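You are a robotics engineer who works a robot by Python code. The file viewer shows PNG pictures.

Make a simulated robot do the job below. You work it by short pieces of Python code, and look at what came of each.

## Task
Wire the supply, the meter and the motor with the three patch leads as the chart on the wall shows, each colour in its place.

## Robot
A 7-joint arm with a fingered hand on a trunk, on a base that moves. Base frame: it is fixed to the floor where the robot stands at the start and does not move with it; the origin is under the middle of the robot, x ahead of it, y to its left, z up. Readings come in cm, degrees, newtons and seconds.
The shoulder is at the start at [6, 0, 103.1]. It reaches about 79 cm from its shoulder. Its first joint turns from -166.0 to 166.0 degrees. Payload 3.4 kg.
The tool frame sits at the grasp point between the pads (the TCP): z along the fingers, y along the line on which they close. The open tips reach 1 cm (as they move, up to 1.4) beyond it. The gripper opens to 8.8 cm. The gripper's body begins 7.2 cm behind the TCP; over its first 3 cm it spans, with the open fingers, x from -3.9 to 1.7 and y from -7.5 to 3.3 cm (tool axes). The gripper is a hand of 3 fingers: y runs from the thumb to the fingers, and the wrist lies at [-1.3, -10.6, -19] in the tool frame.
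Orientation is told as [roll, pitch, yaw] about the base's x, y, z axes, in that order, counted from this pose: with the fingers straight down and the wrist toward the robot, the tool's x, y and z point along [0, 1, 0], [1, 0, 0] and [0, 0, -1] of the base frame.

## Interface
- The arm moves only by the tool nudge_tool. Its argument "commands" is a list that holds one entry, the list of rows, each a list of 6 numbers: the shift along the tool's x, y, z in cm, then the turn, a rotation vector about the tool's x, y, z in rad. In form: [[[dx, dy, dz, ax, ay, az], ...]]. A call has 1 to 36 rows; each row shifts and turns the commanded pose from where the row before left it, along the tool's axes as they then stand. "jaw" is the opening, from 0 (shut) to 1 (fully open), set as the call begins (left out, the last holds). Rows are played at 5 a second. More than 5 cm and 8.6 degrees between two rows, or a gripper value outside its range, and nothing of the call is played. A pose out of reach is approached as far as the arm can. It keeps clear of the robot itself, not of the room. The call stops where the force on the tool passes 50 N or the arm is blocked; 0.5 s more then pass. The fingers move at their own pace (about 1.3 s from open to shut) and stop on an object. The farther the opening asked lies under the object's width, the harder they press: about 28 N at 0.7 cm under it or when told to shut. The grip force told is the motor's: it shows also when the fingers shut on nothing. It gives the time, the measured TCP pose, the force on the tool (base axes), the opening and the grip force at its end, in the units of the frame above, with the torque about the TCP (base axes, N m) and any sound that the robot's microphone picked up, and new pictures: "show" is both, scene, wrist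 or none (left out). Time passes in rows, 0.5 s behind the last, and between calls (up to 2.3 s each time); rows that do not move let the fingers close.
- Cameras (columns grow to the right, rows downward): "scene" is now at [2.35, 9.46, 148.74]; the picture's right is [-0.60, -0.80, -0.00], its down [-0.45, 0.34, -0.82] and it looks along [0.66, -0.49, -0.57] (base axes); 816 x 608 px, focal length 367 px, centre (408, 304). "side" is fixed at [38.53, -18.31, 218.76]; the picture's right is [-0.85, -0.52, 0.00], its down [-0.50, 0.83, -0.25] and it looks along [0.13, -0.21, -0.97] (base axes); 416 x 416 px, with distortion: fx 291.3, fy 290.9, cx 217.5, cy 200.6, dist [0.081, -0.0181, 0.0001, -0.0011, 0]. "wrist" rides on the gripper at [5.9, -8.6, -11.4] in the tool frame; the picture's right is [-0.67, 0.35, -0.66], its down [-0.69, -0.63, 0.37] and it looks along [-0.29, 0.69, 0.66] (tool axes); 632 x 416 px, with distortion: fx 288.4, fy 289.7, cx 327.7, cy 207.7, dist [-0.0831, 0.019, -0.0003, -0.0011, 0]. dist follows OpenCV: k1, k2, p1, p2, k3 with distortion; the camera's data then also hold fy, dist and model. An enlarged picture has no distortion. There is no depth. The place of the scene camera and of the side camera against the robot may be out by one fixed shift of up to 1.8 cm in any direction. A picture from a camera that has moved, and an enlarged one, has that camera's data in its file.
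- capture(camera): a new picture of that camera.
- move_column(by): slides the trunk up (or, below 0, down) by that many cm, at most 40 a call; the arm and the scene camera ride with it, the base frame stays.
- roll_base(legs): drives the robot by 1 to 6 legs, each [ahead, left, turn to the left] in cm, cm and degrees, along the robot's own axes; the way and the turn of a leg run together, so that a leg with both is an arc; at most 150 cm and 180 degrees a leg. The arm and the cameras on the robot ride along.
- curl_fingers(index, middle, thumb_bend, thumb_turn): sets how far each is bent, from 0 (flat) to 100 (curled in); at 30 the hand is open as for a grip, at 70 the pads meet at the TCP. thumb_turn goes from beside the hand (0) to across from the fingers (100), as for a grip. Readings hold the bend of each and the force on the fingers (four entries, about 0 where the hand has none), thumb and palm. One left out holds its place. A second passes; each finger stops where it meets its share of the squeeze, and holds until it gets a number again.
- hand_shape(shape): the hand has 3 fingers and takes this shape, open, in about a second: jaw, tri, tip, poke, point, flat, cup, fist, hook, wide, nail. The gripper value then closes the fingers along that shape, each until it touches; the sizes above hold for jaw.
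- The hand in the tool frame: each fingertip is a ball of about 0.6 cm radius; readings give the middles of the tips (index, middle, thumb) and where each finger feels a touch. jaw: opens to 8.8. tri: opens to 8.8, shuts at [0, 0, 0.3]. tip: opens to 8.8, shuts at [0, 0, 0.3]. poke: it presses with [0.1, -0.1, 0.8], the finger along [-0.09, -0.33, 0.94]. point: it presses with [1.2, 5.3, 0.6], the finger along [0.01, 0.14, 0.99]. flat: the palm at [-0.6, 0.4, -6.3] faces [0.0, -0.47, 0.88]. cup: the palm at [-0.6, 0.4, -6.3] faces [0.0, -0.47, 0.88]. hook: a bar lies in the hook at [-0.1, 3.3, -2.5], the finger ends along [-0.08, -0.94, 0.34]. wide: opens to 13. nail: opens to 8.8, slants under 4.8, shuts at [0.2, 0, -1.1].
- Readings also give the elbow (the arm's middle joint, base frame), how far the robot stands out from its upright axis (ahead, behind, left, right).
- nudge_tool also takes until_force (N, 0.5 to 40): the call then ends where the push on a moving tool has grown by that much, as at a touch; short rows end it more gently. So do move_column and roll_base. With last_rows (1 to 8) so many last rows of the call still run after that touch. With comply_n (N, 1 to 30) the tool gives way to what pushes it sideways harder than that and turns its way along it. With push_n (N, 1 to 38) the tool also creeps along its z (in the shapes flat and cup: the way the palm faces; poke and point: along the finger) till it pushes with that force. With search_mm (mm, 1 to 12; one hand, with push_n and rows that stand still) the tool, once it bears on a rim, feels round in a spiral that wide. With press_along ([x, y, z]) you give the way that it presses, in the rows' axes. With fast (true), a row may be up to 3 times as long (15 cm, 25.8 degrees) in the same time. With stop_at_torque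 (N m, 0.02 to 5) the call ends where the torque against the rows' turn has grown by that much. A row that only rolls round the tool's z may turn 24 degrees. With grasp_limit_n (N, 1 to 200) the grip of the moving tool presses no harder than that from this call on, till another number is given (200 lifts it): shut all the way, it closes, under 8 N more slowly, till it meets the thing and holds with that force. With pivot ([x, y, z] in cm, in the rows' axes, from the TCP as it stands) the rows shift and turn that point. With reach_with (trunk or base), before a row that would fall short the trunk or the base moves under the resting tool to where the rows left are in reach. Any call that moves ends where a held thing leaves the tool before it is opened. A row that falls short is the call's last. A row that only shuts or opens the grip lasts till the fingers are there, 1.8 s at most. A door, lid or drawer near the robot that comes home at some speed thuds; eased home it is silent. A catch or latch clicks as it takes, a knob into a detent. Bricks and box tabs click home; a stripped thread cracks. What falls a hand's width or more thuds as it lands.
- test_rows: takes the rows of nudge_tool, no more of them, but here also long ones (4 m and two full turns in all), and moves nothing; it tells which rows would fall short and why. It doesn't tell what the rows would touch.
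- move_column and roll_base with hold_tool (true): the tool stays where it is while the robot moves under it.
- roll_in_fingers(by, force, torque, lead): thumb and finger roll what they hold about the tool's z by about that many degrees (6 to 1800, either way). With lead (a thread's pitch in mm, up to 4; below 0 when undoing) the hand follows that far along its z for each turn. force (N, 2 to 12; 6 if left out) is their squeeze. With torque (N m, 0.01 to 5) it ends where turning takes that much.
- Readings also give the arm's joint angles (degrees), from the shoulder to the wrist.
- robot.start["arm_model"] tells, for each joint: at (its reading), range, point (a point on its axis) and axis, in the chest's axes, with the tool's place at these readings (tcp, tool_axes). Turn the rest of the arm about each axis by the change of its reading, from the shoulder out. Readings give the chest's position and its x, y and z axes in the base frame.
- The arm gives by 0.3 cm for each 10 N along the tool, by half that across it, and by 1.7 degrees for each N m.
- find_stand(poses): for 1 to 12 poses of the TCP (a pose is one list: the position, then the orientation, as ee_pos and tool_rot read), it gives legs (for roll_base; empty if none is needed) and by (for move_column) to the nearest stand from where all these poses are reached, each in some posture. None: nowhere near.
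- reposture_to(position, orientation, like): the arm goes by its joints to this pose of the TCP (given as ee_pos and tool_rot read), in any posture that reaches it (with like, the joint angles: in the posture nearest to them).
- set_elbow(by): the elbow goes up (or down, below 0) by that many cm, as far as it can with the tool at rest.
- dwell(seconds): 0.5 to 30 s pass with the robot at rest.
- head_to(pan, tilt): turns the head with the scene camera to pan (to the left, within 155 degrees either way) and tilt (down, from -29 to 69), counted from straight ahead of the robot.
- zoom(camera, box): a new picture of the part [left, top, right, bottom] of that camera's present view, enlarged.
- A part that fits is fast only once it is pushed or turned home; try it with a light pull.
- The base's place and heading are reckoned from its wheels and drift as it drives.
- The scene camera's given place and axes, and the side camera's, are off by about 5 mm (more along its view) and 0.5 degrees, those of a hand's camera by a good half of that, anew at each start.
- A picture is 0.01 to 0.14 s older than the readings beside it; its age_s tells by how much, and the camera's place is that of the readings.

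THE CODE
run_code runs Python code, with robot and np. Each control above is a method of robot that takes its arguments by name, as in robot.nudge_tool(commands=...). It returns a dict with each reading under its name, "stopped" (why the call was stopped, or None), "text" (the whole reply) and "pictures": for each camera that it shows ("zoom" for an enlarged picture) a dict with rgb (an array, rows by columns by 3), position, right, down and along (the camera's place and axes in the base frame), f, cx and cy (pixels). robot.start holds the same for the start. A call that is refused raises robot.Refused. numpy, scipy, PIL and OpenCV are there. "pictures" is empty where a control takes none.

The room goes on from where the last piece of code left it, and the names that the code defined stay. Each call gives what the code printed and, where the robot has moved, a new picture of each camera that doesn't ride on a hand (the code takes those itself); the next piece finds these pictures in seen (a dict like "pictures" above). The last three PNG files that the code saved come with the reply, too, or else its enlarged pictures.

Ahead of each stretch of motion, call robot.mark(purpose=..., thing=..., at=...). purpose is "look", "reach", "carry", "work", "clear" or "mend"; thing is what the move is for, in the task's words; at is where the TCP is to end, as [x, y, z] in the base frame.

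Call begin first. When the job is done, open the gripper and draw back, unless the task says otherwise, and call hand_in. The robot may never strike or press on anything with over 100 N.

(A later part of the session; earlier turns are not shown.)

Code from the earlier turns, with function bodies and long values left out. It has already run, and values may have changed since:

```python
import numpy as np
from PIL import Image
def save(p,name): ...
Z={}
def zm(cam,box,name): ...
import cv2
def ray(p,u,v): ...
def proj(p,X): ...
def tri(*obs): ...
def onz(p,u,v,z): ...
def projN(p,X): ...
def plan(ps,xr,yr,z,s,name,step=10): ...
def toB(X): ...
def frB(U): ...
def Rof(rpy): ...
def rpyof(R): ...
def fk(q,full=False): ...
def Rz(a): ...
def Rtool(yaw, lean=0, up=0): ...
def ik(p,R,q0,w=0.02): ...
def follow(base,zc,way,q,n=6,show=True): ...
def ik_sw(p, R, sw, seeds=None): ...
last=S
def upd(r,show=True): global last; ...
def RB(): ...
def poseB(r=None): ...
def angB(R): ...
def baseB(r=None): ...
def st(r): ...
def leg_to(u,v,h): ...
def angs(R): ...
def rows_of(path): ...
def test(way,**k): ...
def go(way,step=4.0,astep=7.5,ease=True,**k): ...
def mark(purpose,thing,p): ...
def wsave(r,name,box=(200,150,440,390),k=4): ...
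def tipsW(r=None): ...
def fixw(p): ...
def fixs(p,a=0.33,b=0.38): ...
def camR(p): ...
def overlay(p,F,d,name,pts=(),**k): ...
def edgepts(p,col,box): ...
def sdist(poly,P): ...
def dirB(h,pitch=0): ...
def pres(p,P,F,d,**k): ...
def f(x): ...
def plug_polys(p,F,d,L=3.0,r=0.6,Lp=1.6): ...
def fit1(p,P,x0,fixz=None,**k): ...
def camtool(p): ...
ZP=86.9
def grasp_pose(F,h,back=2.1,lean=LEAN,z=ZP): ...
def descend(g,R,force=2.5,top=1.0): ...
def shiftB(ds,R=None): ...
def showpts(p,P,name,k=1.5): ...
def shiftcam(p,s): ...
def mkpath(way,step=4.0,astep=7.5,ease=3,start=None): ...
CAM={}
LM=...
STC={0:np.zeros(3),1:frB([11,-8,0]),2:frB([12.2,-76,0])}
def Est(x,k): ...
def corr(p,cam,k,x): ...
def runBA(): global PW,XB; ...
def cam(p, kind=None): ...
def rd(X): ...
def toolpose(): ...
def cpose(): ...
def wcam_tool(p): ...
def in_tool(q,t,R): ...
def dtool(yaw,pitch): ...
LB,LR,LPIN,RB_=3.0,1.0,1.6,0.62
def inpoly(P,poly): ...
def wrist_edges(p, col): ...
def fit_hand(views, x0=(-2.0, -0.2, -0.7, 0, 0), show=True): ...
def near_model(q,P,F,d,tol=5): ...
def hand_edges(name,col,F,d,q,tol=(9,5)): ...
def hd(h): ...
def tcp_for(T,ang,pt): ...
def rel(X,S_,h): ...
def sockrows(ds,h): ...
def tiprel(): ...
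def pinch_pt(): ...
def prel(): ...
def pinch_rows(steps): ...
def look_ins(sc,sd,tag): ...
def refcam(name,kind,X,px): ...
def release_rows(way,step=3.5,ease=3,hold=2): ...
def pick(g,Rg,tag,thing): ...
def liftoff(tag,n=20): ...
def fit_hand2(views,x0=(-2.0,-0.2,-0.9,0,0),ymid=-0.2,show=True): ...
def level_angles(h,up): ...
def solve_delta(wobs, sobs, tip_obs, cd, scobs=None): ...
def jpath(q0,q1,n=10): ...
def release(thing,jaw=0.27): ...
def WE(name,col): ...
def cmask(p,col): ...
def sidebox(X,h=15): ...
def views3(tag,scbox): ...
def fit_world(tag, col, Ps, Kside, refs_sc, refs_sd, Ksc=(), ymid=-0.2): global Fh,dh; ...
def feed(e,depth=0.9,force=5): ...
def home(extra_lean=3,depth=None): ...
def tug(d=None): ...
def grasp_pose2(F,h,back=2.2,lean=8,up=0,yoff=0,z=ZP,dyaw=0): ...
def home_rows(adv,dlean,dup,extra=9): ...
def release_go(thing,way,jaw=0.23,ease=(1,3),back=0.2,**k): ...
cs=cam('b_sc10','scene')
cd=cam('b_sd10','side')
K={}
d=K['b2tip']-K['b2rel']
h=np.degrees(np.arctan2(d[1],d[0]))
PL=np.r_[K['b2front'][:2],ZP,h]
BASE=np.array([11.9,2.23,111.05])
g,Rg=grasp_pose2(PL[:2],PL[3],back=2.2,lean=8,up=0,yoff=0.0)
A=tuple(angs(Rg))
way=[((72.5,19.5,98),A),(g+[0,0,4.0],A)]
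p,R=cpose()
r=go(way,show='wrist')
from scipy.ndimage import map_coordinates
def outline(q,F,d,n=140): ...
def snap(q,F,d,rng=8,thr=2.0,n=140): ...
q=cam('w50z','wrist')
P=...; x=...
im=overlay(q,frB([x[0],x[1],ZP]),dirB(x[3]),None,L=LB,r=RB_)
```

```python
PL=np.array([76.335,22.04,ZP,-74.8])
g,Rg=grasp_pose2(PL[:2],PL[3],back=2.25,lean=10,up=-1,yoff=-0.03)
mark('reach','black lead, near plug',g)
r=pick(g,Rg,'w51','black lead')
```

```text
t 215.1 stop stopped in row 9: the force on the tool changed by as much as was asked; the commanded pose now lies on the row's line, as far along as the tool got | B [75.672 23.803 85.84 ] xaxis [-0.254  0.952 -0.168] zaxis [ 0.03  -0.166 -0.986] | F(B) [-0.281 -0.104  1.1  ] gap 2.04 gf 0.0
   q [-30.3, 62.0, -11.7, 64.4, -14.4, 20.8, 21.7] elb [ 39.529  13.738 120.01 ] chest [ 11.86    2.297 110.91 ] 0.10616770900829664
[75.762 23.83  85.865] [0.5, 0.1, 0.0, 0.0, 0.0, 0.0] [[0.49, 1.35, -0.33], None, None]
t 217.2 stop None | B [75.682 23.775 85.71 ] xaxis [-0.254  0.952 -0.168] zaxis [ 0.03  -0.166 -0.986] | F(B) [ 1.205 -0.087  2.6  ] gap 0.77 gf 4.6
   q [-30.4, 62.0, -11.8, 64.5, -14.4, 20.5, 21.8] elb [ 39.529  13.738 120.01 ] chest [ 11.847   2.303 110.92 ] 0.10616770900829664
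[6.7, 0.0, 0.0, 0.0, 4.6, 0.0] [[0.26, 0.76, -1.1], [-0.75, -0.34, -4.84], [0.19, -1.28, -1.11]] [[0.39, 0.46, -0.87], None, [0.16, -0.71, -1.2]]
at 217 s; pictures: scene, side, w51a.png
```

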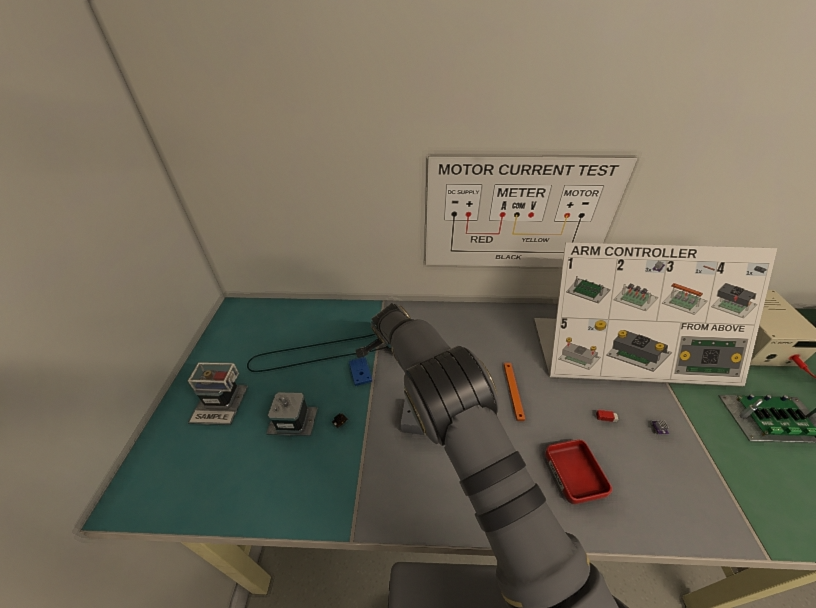

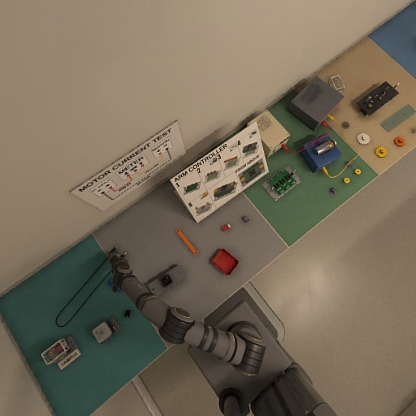

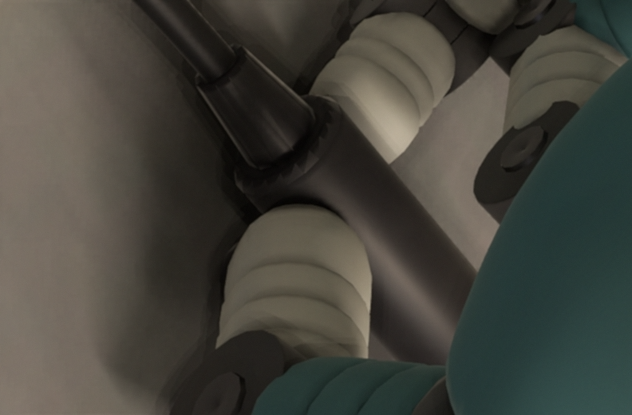

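```python
mark('carry','black lead',cpose()[0]+[0,0,2.8])
liftoff('w52z3')
p,R=cpose()
lift=[((76.6,24.5,100),(16,6,5)),((76.3,24,120),(17,2,30)),((74,22,140),(18,0,60)),((69,19,157),(20,0,85)),((62,18,168),(22,0,97)),((46,30,170),(45,0,95))]
path=mkpath(lift,step=4.2,ease=(2,6.5)); print(len(path)-1)
q=np.array(last['joint angles'])
for pp,RR in path[1:]:
    q2,e=ik(pp-BASE,RR,q); print(pp.round(1),q2.round(0),np.abs(q2-q).max().round(0),round(e,2)); q=q2
print(robot.test_rows(commands=[rows_of(path)[:36]])['text'])
```

```text
[4.1, 0.0, 0.0, 0.1, 4.0, 0.1] [[0.3, 0.36, -0.99], None, [0.26, -0.78, -1.12]]
t 219.2 stop None | B [75.771 23.679 88.55 ] xaxis [-0.254  0.952 -0.168] zaxis [ 0.03  -0.166 -0.986] | F(B) [-0.747  0.577 -0.3  ] gap 0.5 gf 8.5
   q [-29.9, 58.3, -11.0, 65.6, -14.3, 23.1, 20.3] elb [ 38.917  13.405 121.42 ] chest [ 11.869   2.301 110.92 ] 0.10616770900829664
[8.8, 0.1, 0.1, 0.1, 8.8, 0.1] [[0.27, 0.4, -0.96], None, [0.13, -0.83, -1.12]]
28
[76.  23.9 90.6] [-29.  56. -10.  66. -14.  24.  19.] 2.0 0.0
[76.4 24.3 94.8] [-28.  51.  -8.  67. -13.  25.  17.] 5.0 0.0
[76.6 24.5 99. ] [-27.  46.  -7.  68. -13.  26.  16.] 5.0 0.0
[ 76.6  24.5 103.2] [-26.  41.  -6.  71. -12.  25.  15.] 5.0 0.0
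[ 76.6  24.4 107.4] [-26.  35.  -6.  74. -12.  23.  15.] 6.0 0.0
[ 76.5  24.3 111.6] [-27.  30.  -7.  77. -13.  19.  15.] 5.0 0.0
[ 76.4  24.2 115.7] [-27.  25.  -8.  80. -13.  15.  16.] 5.0 0.0
[ 76.3  24.  119.9] [-28.  21.  -9.  81. -14.  12.  16.] 4.0 0.0
[ 76.1  23.8 124.1] [-29.  17. -10.  82. -15.   8.  17.] 4.0 0.0
[ 75.7  23.4 128.3] [-30.  14. -12.  83. -15.   5.  18.] 4.0 0.0
[ 75.2  23.  132.4] [-33.  11. -16.  83. -15.   0.  18.] 4.0 0.0
[ 74.6  22.4 136.5] [-36.   9. -19.  83. -14.  -3.  16.] 4.0 0.0
[ 73.9  21.9 140.6] [-37.   7. -21.  82. -12.  -7.  15.] 3.0 0.0
[ 73.   21.2 144.7] [-37.   6. -21.  80. -12. -10.  14.] 3.0 0.0
[ 72.   20.5 148.7] [-36.   4. -21.  79. -13. -14.  15.] 3.0 0.0
[ 70.7  19.7 152.6] [-35.   4. -21.  76. -14. -16.  17.] 3.0 0.0
[ 69.2  19.1 156.4] [-35.   3. -21.  73. -15. -18.  18.] 3.0 0.0
[ 67.6  18.6 160.3] [-35.   3. -21.  68. -16. -18.  20.] 5.0 0.0
[ 65.7  18.3 164. ] [-35.   4. -21.  63. -16. -18.  21.] 5.0 0.0
[ 63.2  18.  167.3] [-35.   3. -21.  59. -17. -16.  22.] 4.0 0.0
[ 59.4  18.6 168.7] [-37.  -4. -18.  63. -17. -14.  19.] 6.0 0.0
[ 55.8  20.7 169.3] [-39.  -8. -14.  66. -17. -13.  18.] 4.0 0.0
[ 52.8  23.2 169.7] [-41. -10. -11.  67. -17. -11.  17.] 3.0 0.0
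[ 50.5  25.4 169.9] [-42. -11.  -8.  68. -17. -10.  17.] 3.0 0.0
[ 48.7  27.2 170. ] [-44. -12.  -6.  68. -17.  -9.  17.] 2.0 0.0
[ 47.3  28.6 170. ] [-45. -12.  -5.  68. -17.  -8.  17.] 1.0 0.0
[ 46.4  29.5 170. ] [-46. -12.  -4.  67. -17.  -8.  17.] 1.0 0.0
[ 46.  30. 170.] [-46. -12.  -3.  67. -17.  -8.  17.] 0.0 0.0
every row is in reach
fingertips at the last pose, as now bent (base frame): [[52.5, 12.0, 170.8], [49.4, 9.5, 169.4], [52.5, 11.9, 168.8]]
at 219 s; pictures: scene, side, w52z3.png
```

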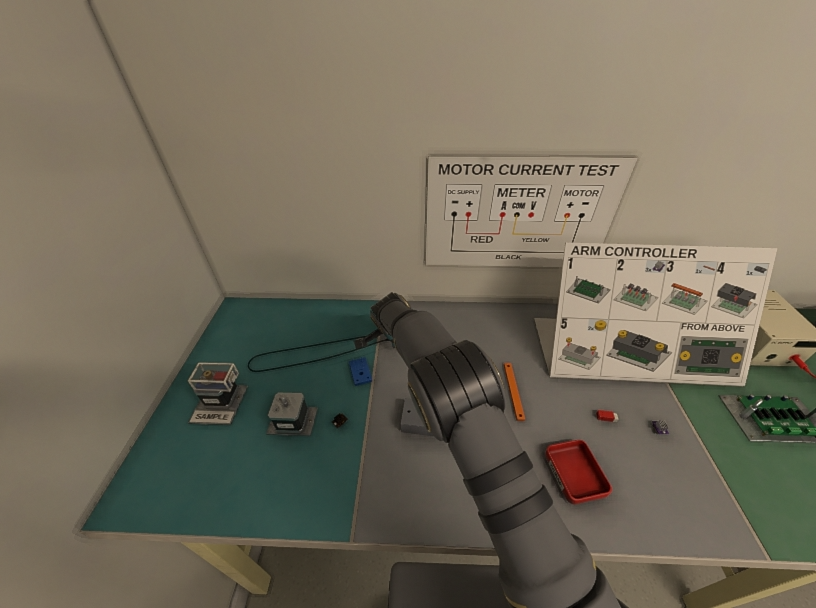

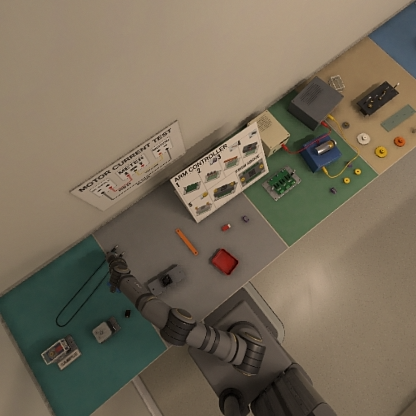

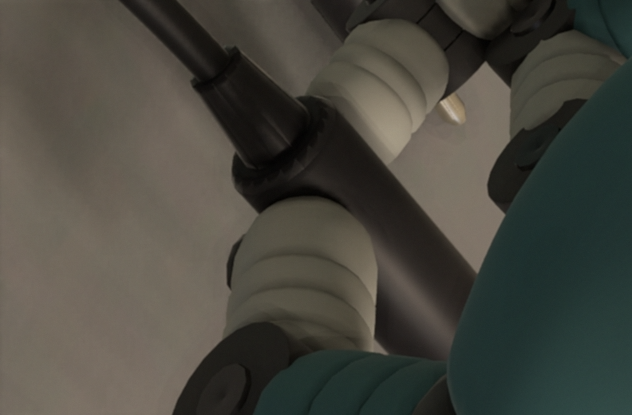

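```python
r=robot.capture(camera='wrist'); print(r['text']); print(last['text'])
```

```text
taken
t: 219.2
ee_pos: [79.28, -4.08, 88.55]
tool_rot: [-9.7, 0.8, -5.5]
force: [-0.5, 0.8, -0.3]
wrist_torque: [-0.01, -0.01, 0.01]
finger_gap: 0.5
grasp_force: 8.5
shape: nail
bend: [74.0, 100.0, 50.0, 100.0]
finger forces: [8.8, 0.1, 0.1, 0.1, 8.8, 0.1]
fingertips: [[0.31, 0.84, -0.95], [-0.64, -0.26, -5.02], [0.2, -1.17, -1.17]]
touch: [[0.27, 0.4, -0.96], -, [0.13, -0.83, -1.12]]
joint angles: [-29.9, 58.3, -11.0, 65.6, -14.3, 23.1, 20.3]
elbow: [41.15, -0.93, 121.42]
joints allow a turn about the tool's z of: [50.0, -60.0]
trunk travel left (down, up): [-58.2, 0.8]
robot x, y, heading: [11.49, -1.99, -20.1]
stands out: [68.0, 27.6, 28.6, 27.6]
chest position: [11.93, -1.96, 110.92]
chest axes: [[0.9385, -0.3452, 0.0], [0.3452, 0.9385, -0.001], [0.0003, 0.0009, 1.0]]
head pan, tilt: [1.9, 42.1]
at 219 s; pictures: none, as the robot has not moved
```

```python
mark('carry','black lead',cpose()[0]+[0.2,0.2,3.2])
r=upd(robot.nudge_tool(commands=[shiftB([(0.03,0.03,0.5),(0.05,0.05,0.7),(0.06,0.06,0.9),(0.06,0.06,1.1)])],jaw=0.0,grasp_limit_n=20)); print(r['finger forces'],r.get('touch'),r['fingertips'])
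zm('wrist',[285,222,365,302],'w53z3')
```

```text
t 220.4 stop None | B [75.911 23.934 91.92 ] xaxis [-0.254  0.952 -0.168] zaxis [ 0.028 -0.167 -0.986] | F(B) [0.247 0.198 0.8  ] gap 0.51 gf 8.6
   q [-29.3, 55.1, -9.9, 64.6, -13.9, 27.0, 18.5] elb [ 38.234  13.174 123.19 ] chest [ 11.878   2.304 110.92 ] 0.10616770900829664
[8.7, 0.1, 0.0, 0.1, 8.7, 0.0] [[0.28, 0.42, -1.04], None, [0.18, -0.78, -1.13]] [[0.31, 0.84, -0.95], [-0.64, -0.26, -5.02], [0.2, -1.17, -1.17]]
at 221 s; pictures: scene, side, w53z3.png
```

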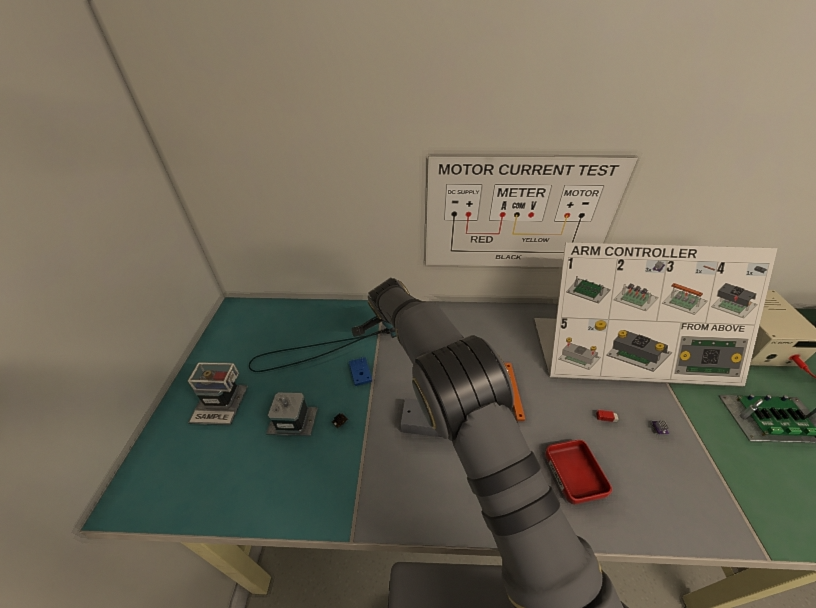

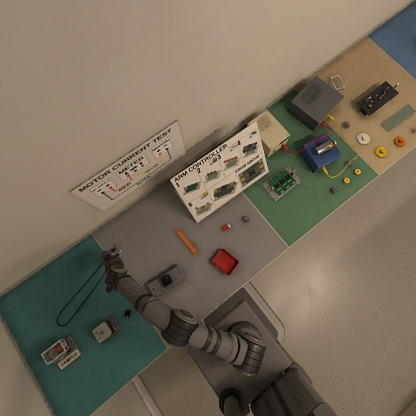

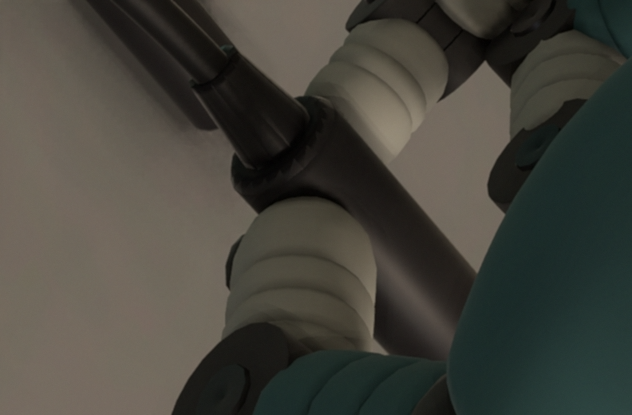

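```python
lift=[((76.6,24.5,102),(16,7,7)),((76.3,24,120),(17,2,30)),((74.5,22.3,140),(18,0,60)),((70,19.5,157),(20,0,85)),((62.5,18.5,168),(22,0,97)),((46,30,170),(45,0,95))]
path=mkpath(lift,step=3.7,ease=(2,7)); print(len(path)-1)
txt=robot.test_rows(commands=[rows_of(path)])['text']; print(txt[:60]); assert 'every row' in txt
mark('carry','black lead',np.array([46,30,170]))
r=upd(robot.nudge_tool(commands=[rows_of(path)],show='wrist')); wsave(r,'w54'); print(r['finger forces'],r.get('touch'),r.get('sound'))
zm('wrist',[285,222,365,302],'w54z3')
```

```text
31
every row is in reach
fingertips at the last pose, as now be
t 227.9 stop None | B [ 45.973  29.983 169.85 ] xaxis [-0.713  0.701 -0.001] zaxis [0.698 0.711 0.085] | F(B) [-0.736  0.261 -0.3  ] gap 0.55 gf 9.0
   q [-45.1, -11.8, -3.5, 66.8, -25.3, -7.7, 27.1] elb [ 16.555   0.729 137.04 ] chest [ 11.828   2.382 110.83 ] 0.10616770900829664
[8.5, 0.1, 0.0, 0.0, 8.4, 0.0] [[0.18, 0.44, -1.0], None, [0.33, -0.75, -1.06]] None
at 228 s; pictures: scene, side, w54.png, w54z3.png
```

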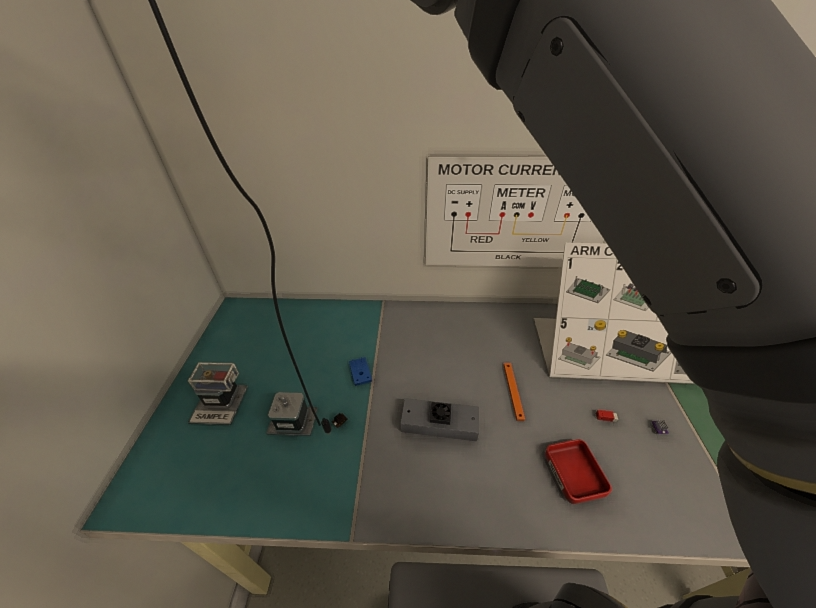

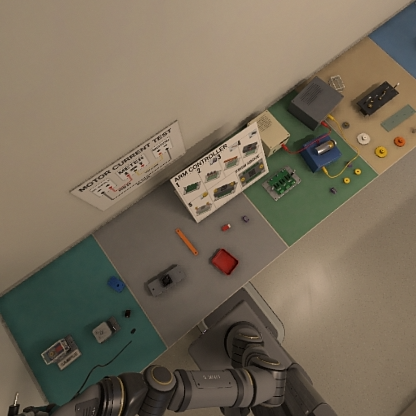

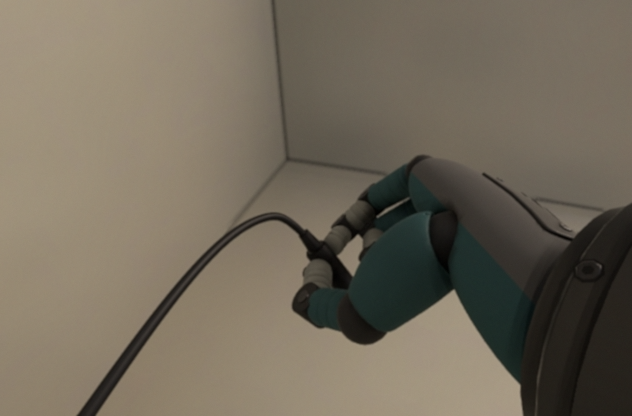

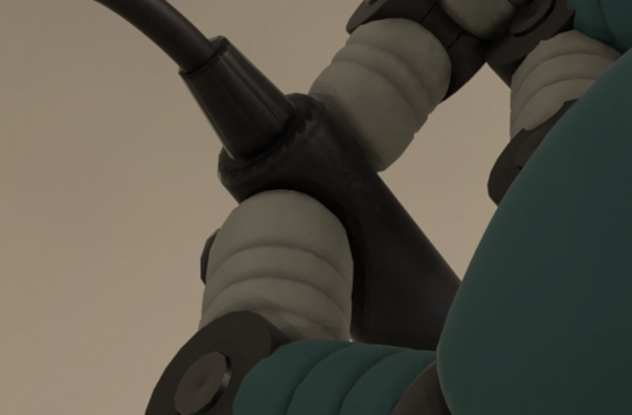

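```python
s=robot.capture(camera='scene')['pictures']['scene']; d=robot.capture(camera='side')['pictures']['side']
Z['hang_s']=s; Z['hang_d']=d
a=cv2.resize(np.clip(s['rgb'][380:480,270:390]*1.6,0,255).astype(np.uint8),None,fx=5,fy=5,interpolation=cv2.INTER_CUBIC)
b=cv2.resize(np.clip(d['rgb'][310:410,70:190]*1.6,0,255).astype(np.uint8),None,fx=5,fy=5,interpolation=cv2.INTER_CUBIC)
Image.fromarray(np.hstack([a,b])).save('a.png')
zm('wrist',[285,222,365,302],'w55z3')
print(last['fingertips'])
```

```text
[[0.26, 0.71, -1.14], [-0.64, -0.26, -5.02], [0.39, -1.24, -1.1]]
at 231 s; pictures: a.png, w55z3.png
```

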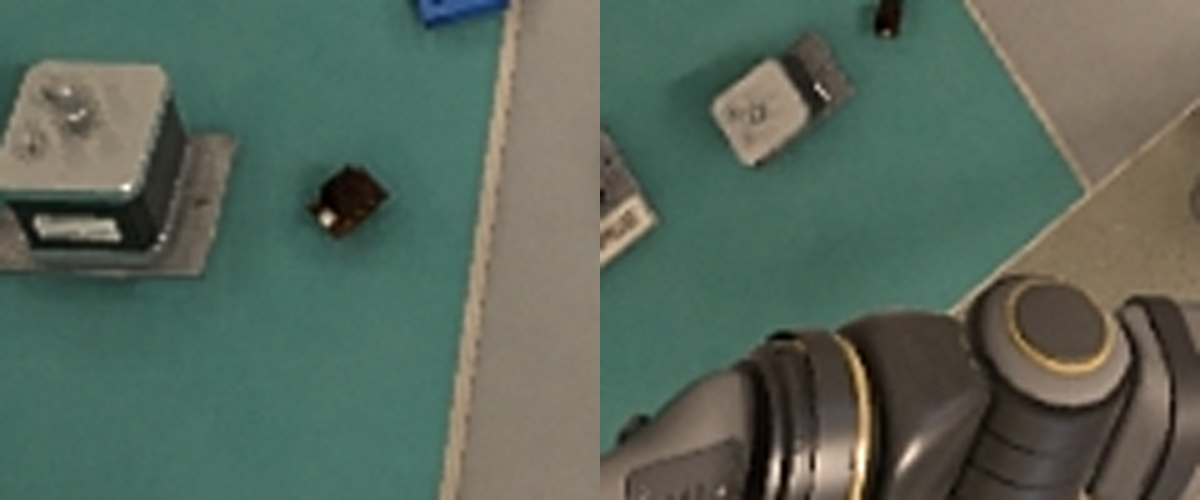

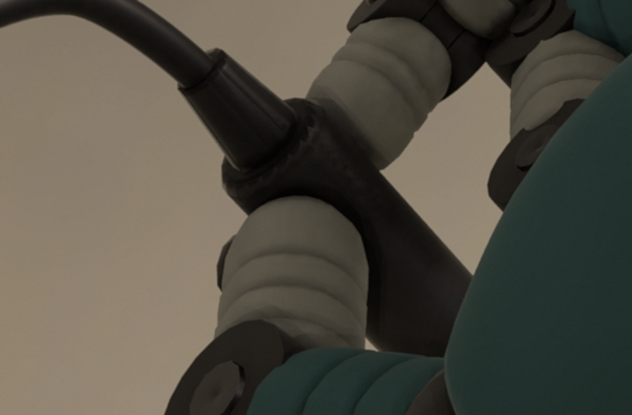

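```python
def grab(name):
    s=robot.capture(camera='scene'); d=robot.capture(camera='side')
    Z[name+'_s']=s['pictures']['scene']; Z[name+'_d']=d['pictures']['side']
    return np.hstack([np.clip(Z[name+'_s']['rgb'][:,:520]*1.4,0,255).astype(np.uint8),cv2.resize(np.clip(Z[name+'_d']['rgb'][208:,:208]*1.4,0,255).astype(np.uint8),(608,608),interpolation=cv2.INTER_CUBIC)])
Image.fromarray(np.hstack([np.clip(Z['hang_s']['rgb'][:,:520]*1.4,0,255).astype(np.uint8),cv2.resize(np.clip(Z['hang_d']['rgb'][208:,:208]*1.4,0,255).astype(np.uint8),(608,608),interpolation=cv2.INTER_CUBIC)])).save('a.png')
Image.fromarray(grab('hg1')).save('b.png')
cs=cam(seen['scene'],'scene'); cd=cam(seen['side'],'side')
X,e=tri((cs,326,426),(cd,133,331)); print(toB(X),e)
```

```text
[48.035 33.001 96.739] [0.63, 0.63]
at 234 s; pictures: a.png, b.png
```

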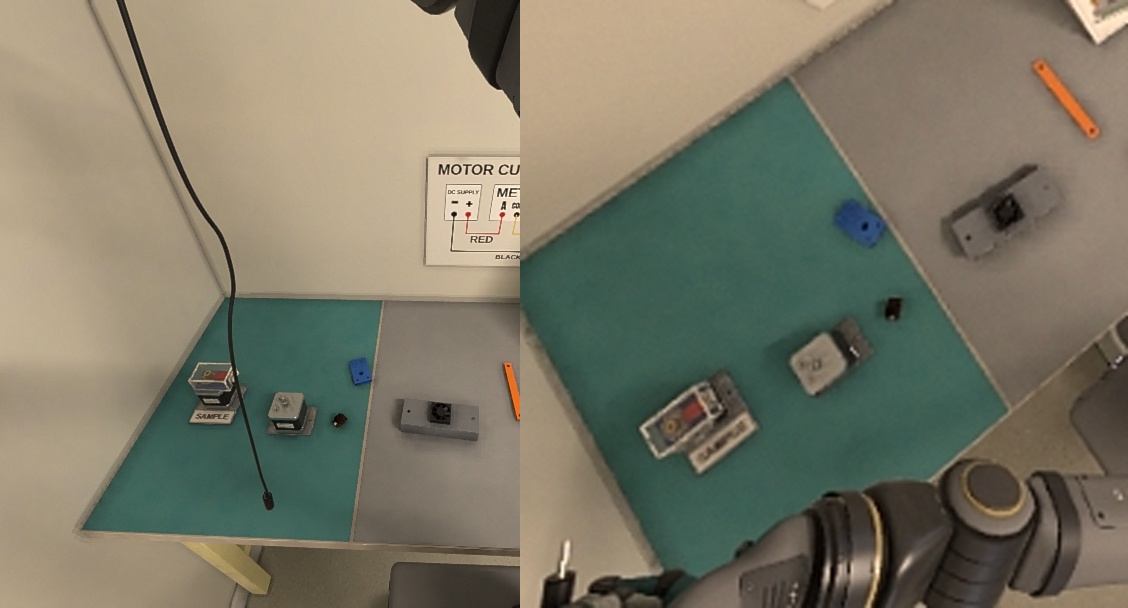

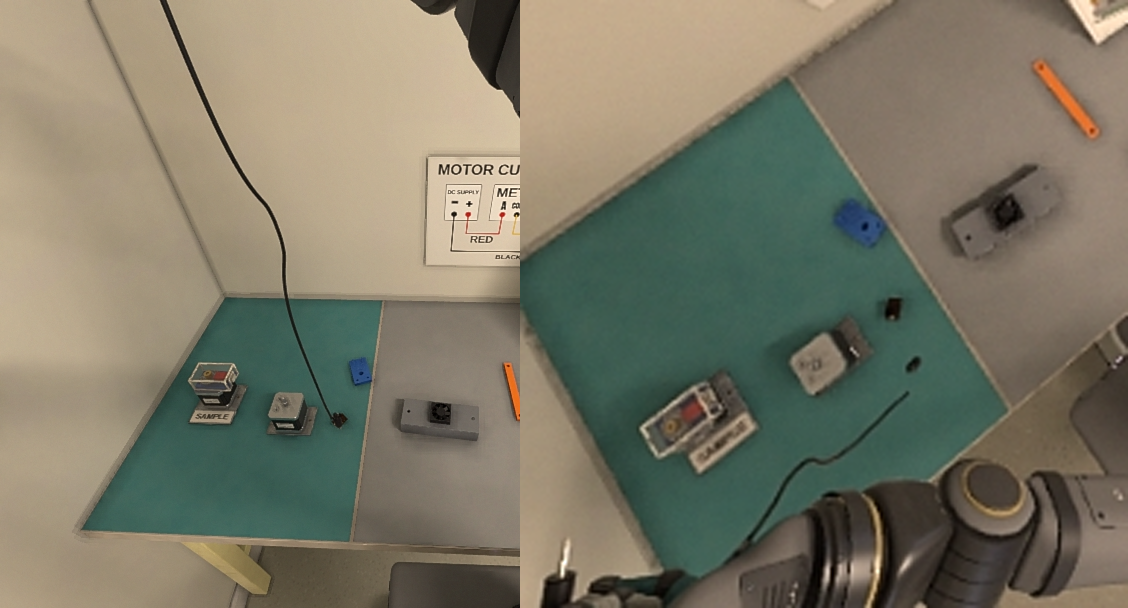

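```python
leg=leg_to(12.4,-59.0,0); print(leg)
mark('carry','black lead to the supply',np.array([46.3,-30.5,170]))
r=upd(robot.roll_base(legs=[leg],until_force=20)); print(r['robot x, y, heading'],r.get('sound'),r['finger forces'],r.get('touch'))
Z['hg2_s']=r['pictures']['scene']; save(Z['hg2_s'],'a.png')
zm('wrist',[285,222,365,302],'w56z3')
```

```text
[0.5147557296041718, -61.38228736744254, -0.10616770900829664]
t 246.5 stop None | B [ 46.404 -31.134 169.79 ] xaxis [-0.706  0.708 -0.001] zaxis [0.706 0.703 0.085] | F(B) [ 0.014  0.538 -0.7  ] gap 0.47 gf 11.2
   q [-44.9, -11.8, -3.4, 66.8, -25.2, -7.7, 27.0] elb [ 16.687 -60.242 137.08 ] chest [ 11.935 -58.492 110.88 ] -0.5101121309164824
[-8.78, -59.27, -20.9] None [8.9, 0.0, 0.0, 0.1, 9.5, 0.1] [[0.39, 0.35, -0.79], None, [0.35, -0.83, -0.83]]
at 247 s; pictures: scene, side, a.png, w56z3.png
```

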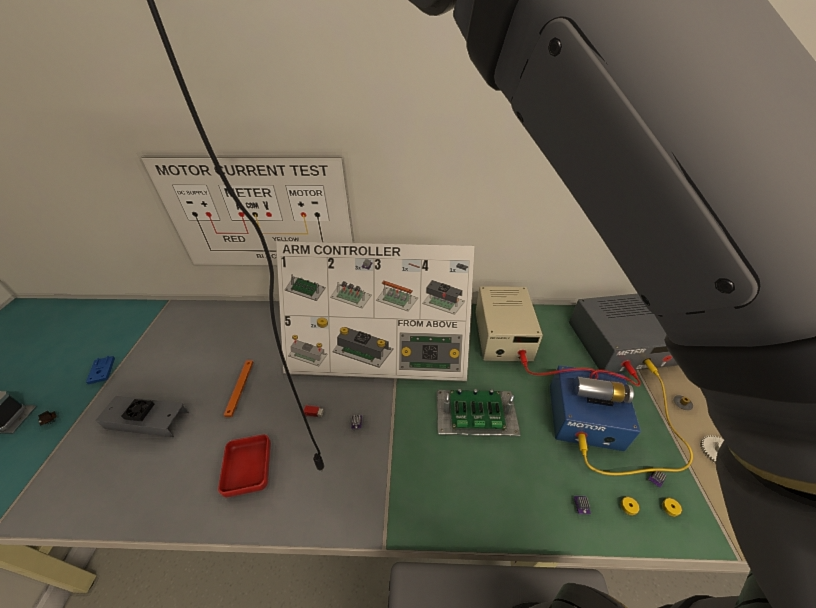

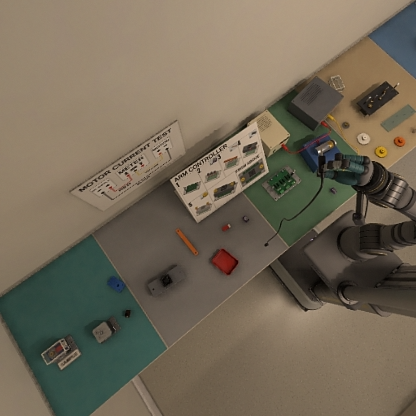

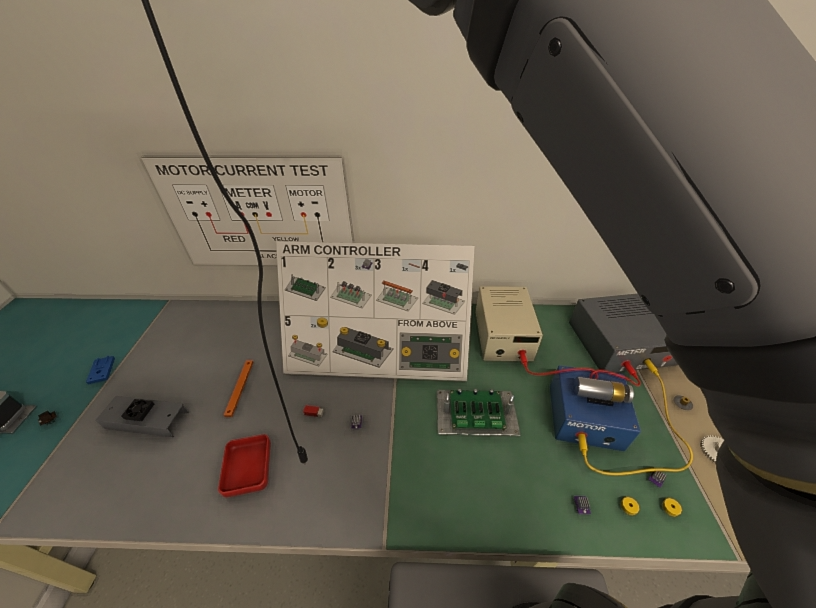

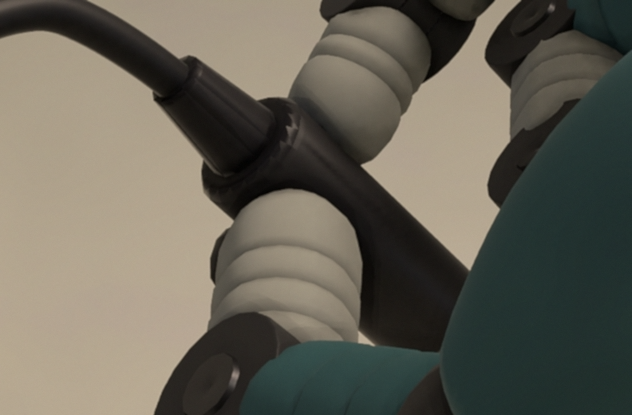

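```python
zm('scene',[470,315,550,375],'sup_sc11')
zm('scene',[560,400,650,467],'mot_sc11')
zm('wrist',[285,222,365,302],'w57z3')
print(last['fingertips'],last['bend'])
cs=cam('hg2_s','scene'); print(toB(onz(cs,302,455,96.7)), toB(onz(cam(seen['scene'],'scene'),319,462,96.7)))
```

```text
[[0.46, 0.72, -1.0], [-0.64, -0.26, -5.02], [0.36, -1.21, -1.08]] [75.0, 100.0, 50.0, 100.0]
[ 43.362 -24.619  96.7  ] [ 42.265 -27.638  96.7  ]
at 251 s; pictures: sup_sc11.png, mot_sc11.png, w57z3.png
```

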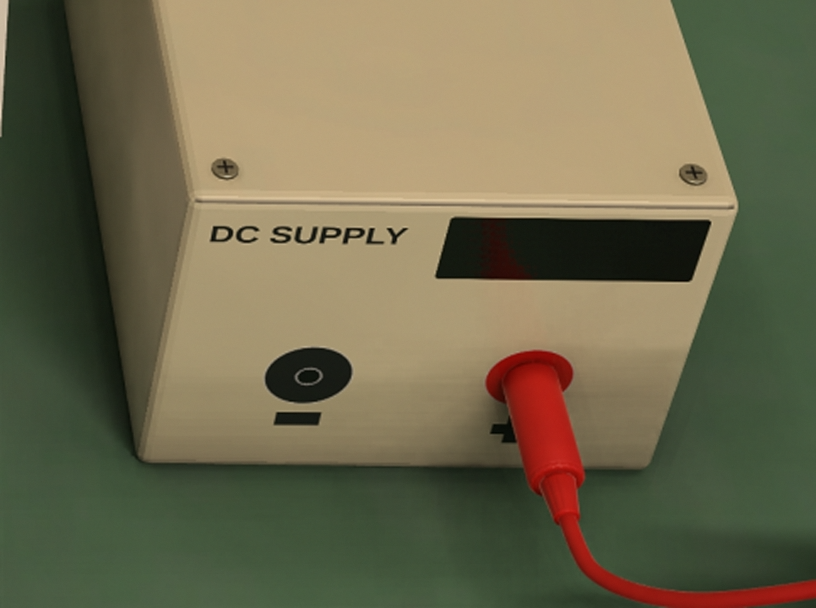

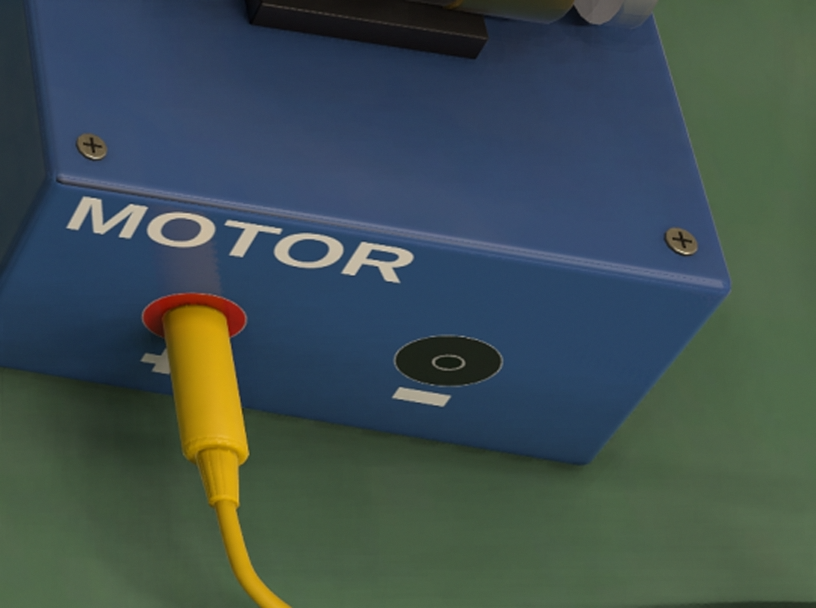

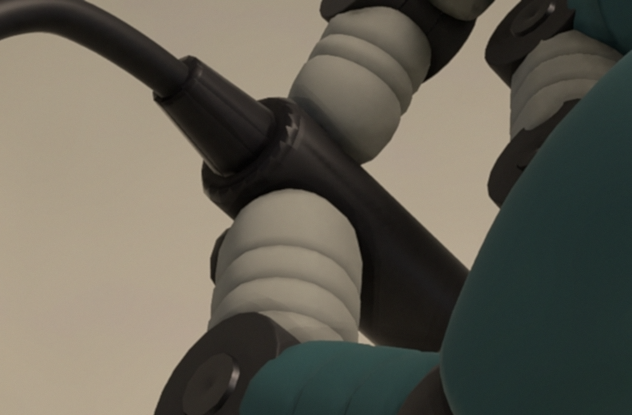

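```python
c11=cam('sup_sc11','scene'); m11=cam('mot_sc11','scene')
print('sup-',toB(onz(c11,309,376,89.70)),'screws',toB(onz(c11,225,168,95.65)),toB(onz(c11,693,174,95.65)))
print('mot-',toB(onz(m11,448.5,362,89.70)),'screws',toB(onz(m11,92,146,94.05)),toB(onz(m11,681,240,94.05)))
for k in ('sup-','sup+','supFL','supFR','mot-','mot+','motFL'): print(k,rd(PW[k]),[ (n,toB(onz(cam(n,'scene'),u,v,{'sup-':89.7,'sup+':89.7,'mot-':89.7,'mot+':89.7,'supFL':95.65,'supFR':95.65,'motFL':94.05}[k])).round(2)) for n,u,v in LM[k] if CAM.get(n)==('scene',2)])
s9=cam('small_sc9','scene'); print('stand2 mot-',toB(onz(s9,380.5,186,89.7)),toB(onz(s9,177,65,94.05)),toB(onz(s9,491,119,94.05)))
X,e=tri((cam(seen['scene'],'scene'),319,462),(cam(seen['side'],'side'),266,244)); print(toB(X),e)
```

```text
sup- [ 71.763 -62.554  89.7  ] screws [ 72.601 -59.915  95.65 ] [ 72.566 -70.084  95.65 ]
mot- [ 50.616 -79.483  89.7  ] screws [ 52.856 -71.624  94.05 ] [ 50.971 -82.632  94.05 ]
sup- [ 72.302 -62.096  89.797] [('sup_sc3', array([ 72.38, -62.11,  89.7 ]))]
sup+ [ 72.289 -67.088  89.819] [('sup_sc3', array([ 72.37, -67.1 ,  89.7 ]))]
supFL [ 73.19  -59.467  95.651] [('sup_sc3', array([ 73.2 , -59.48,  95.65]))]
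supFR [ 73.205 -69.672  95.64 ] [('sup_sc3', array([ 73.18, -69.65,  95.65]))]
mot- [ 51.26  -79.043  89.631] [('mot_sc3', array([ 51.23, -79.02,  89.7 ]))]
mot+ [ 52.147 -74.15   89.561] [('mot_sc3', array([ 52.08, -74.13,  89.7 ]))]
motFL [ 53.464 -71.207  94.076] [('sup_sc3', array([ 53.5 , -71.21,  94.05])), ('mot_sc3', array([ 53.46, -71.19,  94.05]))]
stand2 mot- [ 51.245 -79.049  89.7  ] [ 53.465 -71.23   94.05 ] [ 51.582 -82.237  94.05 ]
[ 41.243 -28.312  99.077] [0.07, 0.07]
at 251 s; pictures: none, as the robot has not moved
```

```python
if 3 not in STC:
    STC[3]=np.r_[np.array(last['chest position'])[:2],0]
    e3=XB[24:27]+np.r_[frB(np.array([0.61,0.43,0]))[:2],0]
    XB=np.insert(XB,27,e3); STAND=3
print(rd(PW['sup-']),rd(PW['mot-']),rd(PW['supFL']))
X,e=tri((cam(seen['scene'],'scene'),319,462),(cam(seen['side'],'side'),266,244)); print(toB(X),e)
BASE=np.array([11.95,-58.5,111.05])
def wp(H,z,yaw,up,lean=0):
    return (np.r_[np.array(H)-6.3*hd(yaw+90)[:2]-1.0*np.sin(np.radians(up))*hd(yaw)[:2],z],(yaw,lean,up))
way=[wp((46.5,-24),161.5,44,86),wp((42,-32),152.5,42,70),wp((39,-42),141,42,46),wp((39.3,-53),129.5,48,20,2),wp((44,-62),118.5,62,0,4),wp((52,-65.3),109,78,-12,6),((65.2,-63.8,101.5),(88,7,-18)),((66.8,-62.9,96.5),(90,7,-20))]
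for w in way: print(np.round(w[0],1),w[1])
def simpath(path,base=None,q=None):
    base=BASE if base is None else base; q=np.array(last['joint angles']) if q is None else q
    for pp,RR in path[1:]:
        q2,e=ik(pp-base,RR,q); P=fk(q2,True)[2]+base; print(pp.round(1),angs(RR).round(0),q2.round(0),np.abs(q2-q).max().round(0),round(e,2),'elb',P[3].round(0),'wr',P[5].round(0)); q=q2
    return q
path=mkpath(way,step=3.6,ease=(5,3)); print(len(path)-1); simpath(path)
```

```text
[ 71.697 -62.526  89.797] [ 50.655 -79.473  89.631] [ 72.584 -59.897  95.651]
[ 40.694 -28.568 100.193] [0.01, 0.01]
[ 50.2 -29.2 161.5] (44, 0, 86)
[ 45.5 -37.3 152.5] (42, 0, 70)
[ 42.7 -47.2 141. ] (42, 0, 46)
[ 43.8 -57.5 129.5] (48, 2, 20)
[ 49.6 -65.  118.5] (62, 4, 0)
[ 58.2 -66.4 109. ] (78, 6, -12)
[ 65.2 -63.8 101.5] (88, 7, -18)
[ 66.8 -62.9  96.5] (90, 7, -20)
31
[ 46.9 -30.9 169.9] [-152.  163.   85.] [-53. -11. -10.  66. -34.  -8.  33.] 9.0 0.01 elb [ 18. -60. 137.] wr [ 35. -45. 158.]
[ 47.9 -30.4 169.7] [177. 130.  85.] [-60.  -9. -19.  62. -64.  -9.  63.] 30.0 0.02 elb [ 19. -60. 137.] wr [ 37. -45. 158.]
[ 49.1 -29.7 169.1] [127.  78.  86.] [-55.  -5. -19.  57. -93. -14.  96.] 33.0 0.01 elb [ 20. -58. 137.] wr [ 38. -46. 159.]
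[ 50.  -29.3 166.5] [70. 21. 86.] [-56.  -8. -19.  64. -90. -12.  93.] 6.0 0.0 elb [ 19. -59. 137.] wr [ 38. -45. 157.]
[ 50.2 -29.2 163. ] [47.  1. 86.] [-33. -13.   3.  77. -48. -12.  54.] 41.0 0.02 elb [ 16. -60. 137.] wr [ 37. -44. 154.]
[ 49.4 -30.4 159.9] [43. -0. 84.] [-24. -20.   9.  88. -39. -13.  47.] 10.0 0.0 elb [ 13. -60. 137.] wr [ 36. -45. 151.]
[ 48.  -32.6 157.5] [43. -0. 80.] [-38. -26.  -1.  95. -49.  -8.  50.] 14.0 0.0 elb [ 11. -64. 136.] wr [ 34. -47. 151.]
[ 46.7 -34.9 155.1] [42.  0. 75.] [-54. -34. -10. 100. -52.   1.  45.] 16.0 0.0 elb [ 12. -68. 135.] wr [ 32. -50. 150.]
[ 45.6 -37.2 152.6] [42.  0. 70.] [-64. -41. -14. 105. -51.  10.  38.] 10.0 0.0 elb [ 13. -72. 133.] wr [ 30. -52. 149.]
[ 44.7 -39.4 150. ] [42.  0. 65.] [-71. -48. -16. 108. -49.  19.  32.] 9.0 0.0 elb [ 13. -75. 131.] wr [ 29. -55. 148.]
[ 43.8 -41.7 147.4] [42. -0. 60.] [-74. -54. -17. 111. -47.  28.  26.] 9.0 0.0 elb [ 14. -77. 129.] wr [ 29. -57. 148.]
[ 43.1 -43.9 144.7] [42.  0. 54.] [-76. -59. -17. 113. -44.  36.  22.] 8.0 0.0 elb [ 14. -79. 127.] wr [ 28. -59. 147.]
[ 42.7 -46.2 142.1] [42. -0. 48.] [-77. -63. -18. 114. -42.  44.  18.] 8.0 0.0 elb [ 14. -80. 126.] wr [ 28. -61. 147.]
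[ 42.7 -48.6 139.4] [42.  0. 42.] [-78. -67. -19. 114. -40.  51.  13.] 7.0 0.0 elb [ 15. -81. 124.] wr [ 28. -63. 146.]
[ 42.9 -51.  136.8] [43.  0. 36.] [-79. -70. -21. 114. -38.  58.   9.] 7.0 0.0 elb [ 15. -82. 123.] wr [ 29. -65. 146.]
[ 43.1 -53.5 134.2] [45.  1. 30.] [-80. -72. -24. 113. -38.  65.   4.] 7.0 0.0 elb [ 15. -82. 122.] wr [ 30. -67. 145.]
[ 43.4 -55.8 131.5] [46.  2. 24.] [-81. -73. -27. 112. -37.  71.  -1.] 6.0 0.0 elb [ 16. -83. 121.] wr [ 32. -69. 145.]
[ 43.9 -58.  128.8] [49.  2. 19.] [-81. -75. -31. 112. -38.  77.  -6.] 5.0 0.0 elb [ 16. -83. 121.] wr [ 34. -70. 143.]
[ 44.8 -60.2 126.1] [51.  3. 13.] [-83. -76. -35. 111. -39.  81. -12.] 6.0 0.0 elb [ 17. -83. 120.] wr [ 36. -72. 142.]
[ 46.2 -62.3 123.6] [55.  3.  8.] [-85. -77. -40. 109. -41.  85. -18.] 6.0 0.0 elb [ 18. -83. 120.] wr [ 39. -73. 141.]
[ 47.9 -64.  120.9] [58.  4.  4.] [-88. -77. -45. 106. -44.  88. -25.] 6.0 0.0 elb [ 20. -83. 119.] wr [ 42. -74. 139.]
[ 49.8 -65.  118.1] [63.  4. -1.] [-91. -77. -50. 104. -47.  90. -31.] 6.0 0.0 elb [ 21. -83. 119.] wr [ 45. -74. 137.]
[ 52.  -65.7 115.4] [67.  5. -4.] [-95. -77. -56. 102. -51.  91. -37.] 6.0 0.0 elb [ 23. -83. 119.] wr [ 48. -74. 135.]
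[ 54.5 -66.1 112.8] [72.  5. -8.] [-100.  -77.  -61.   98.  -54.   92.  -43.] 6.0 0.0 elb [ 25. -83. 118.] wr [ 52. -73. 133.]
[ 57.  -66.4 110.3] [ 76.   6. -11.] [-105.  -78.  -65.   94.  -58.   92.  -49.] 6.0 0.0 elb [ 28. -82. 118.] wr [ 55. -73. 131.]
[ 59.4 -66.3 107.8] [ 80.   6. -13.] [-110.  -78.  -70.   90.  -61.   91.  -55.] 5.0 0.0 elb [ 30. -81. 117.] wr [ 58. -72. 129.]
[ 62.  -65.4 105.4] [ 84.   7. -15.] [-116.  -79.  -73.   85.  -64.   91.  -59.] 6.0 0.0 elb [ 32. -80. 117.] wr [ 60. -70. 127.]
[ 64.3 -64.3 103. ] [ 87.   7. -17.] [-122.  -80.  -77.   81.  -67.   89.  -63.] 6.0 0.0 elb [ 34. -78. 116.] wr [ 63. -69. 124.]
[ 65.9 -63.5  99.9] [ 89.   7. -19.] [-126.  -82.  -81.   79.  -70.   87.  -66.] 4.0 0.0 elb [ 36. -77. 115.] wr [ 65. -67. 121.]
[ 66.6 -63.1  97.7] [ 90.   7. -20.] [-127.  -84.  -83.   78.  -72.   85.  -67.] 2.0 0.0 elb [ 36. -77. 114.] wr [ 65. -67. 119.]
[ 66.8 -62.9  96.5] [ 90.   7. -20.] [-128.  -84.  -84.   78.  -72.   84.  -67.] 2.0 0.0 elb [ 37. -77. 114.] wr [ 66. -66. 118.]
at 253 s; pictures: none, as the robot has not moved
```

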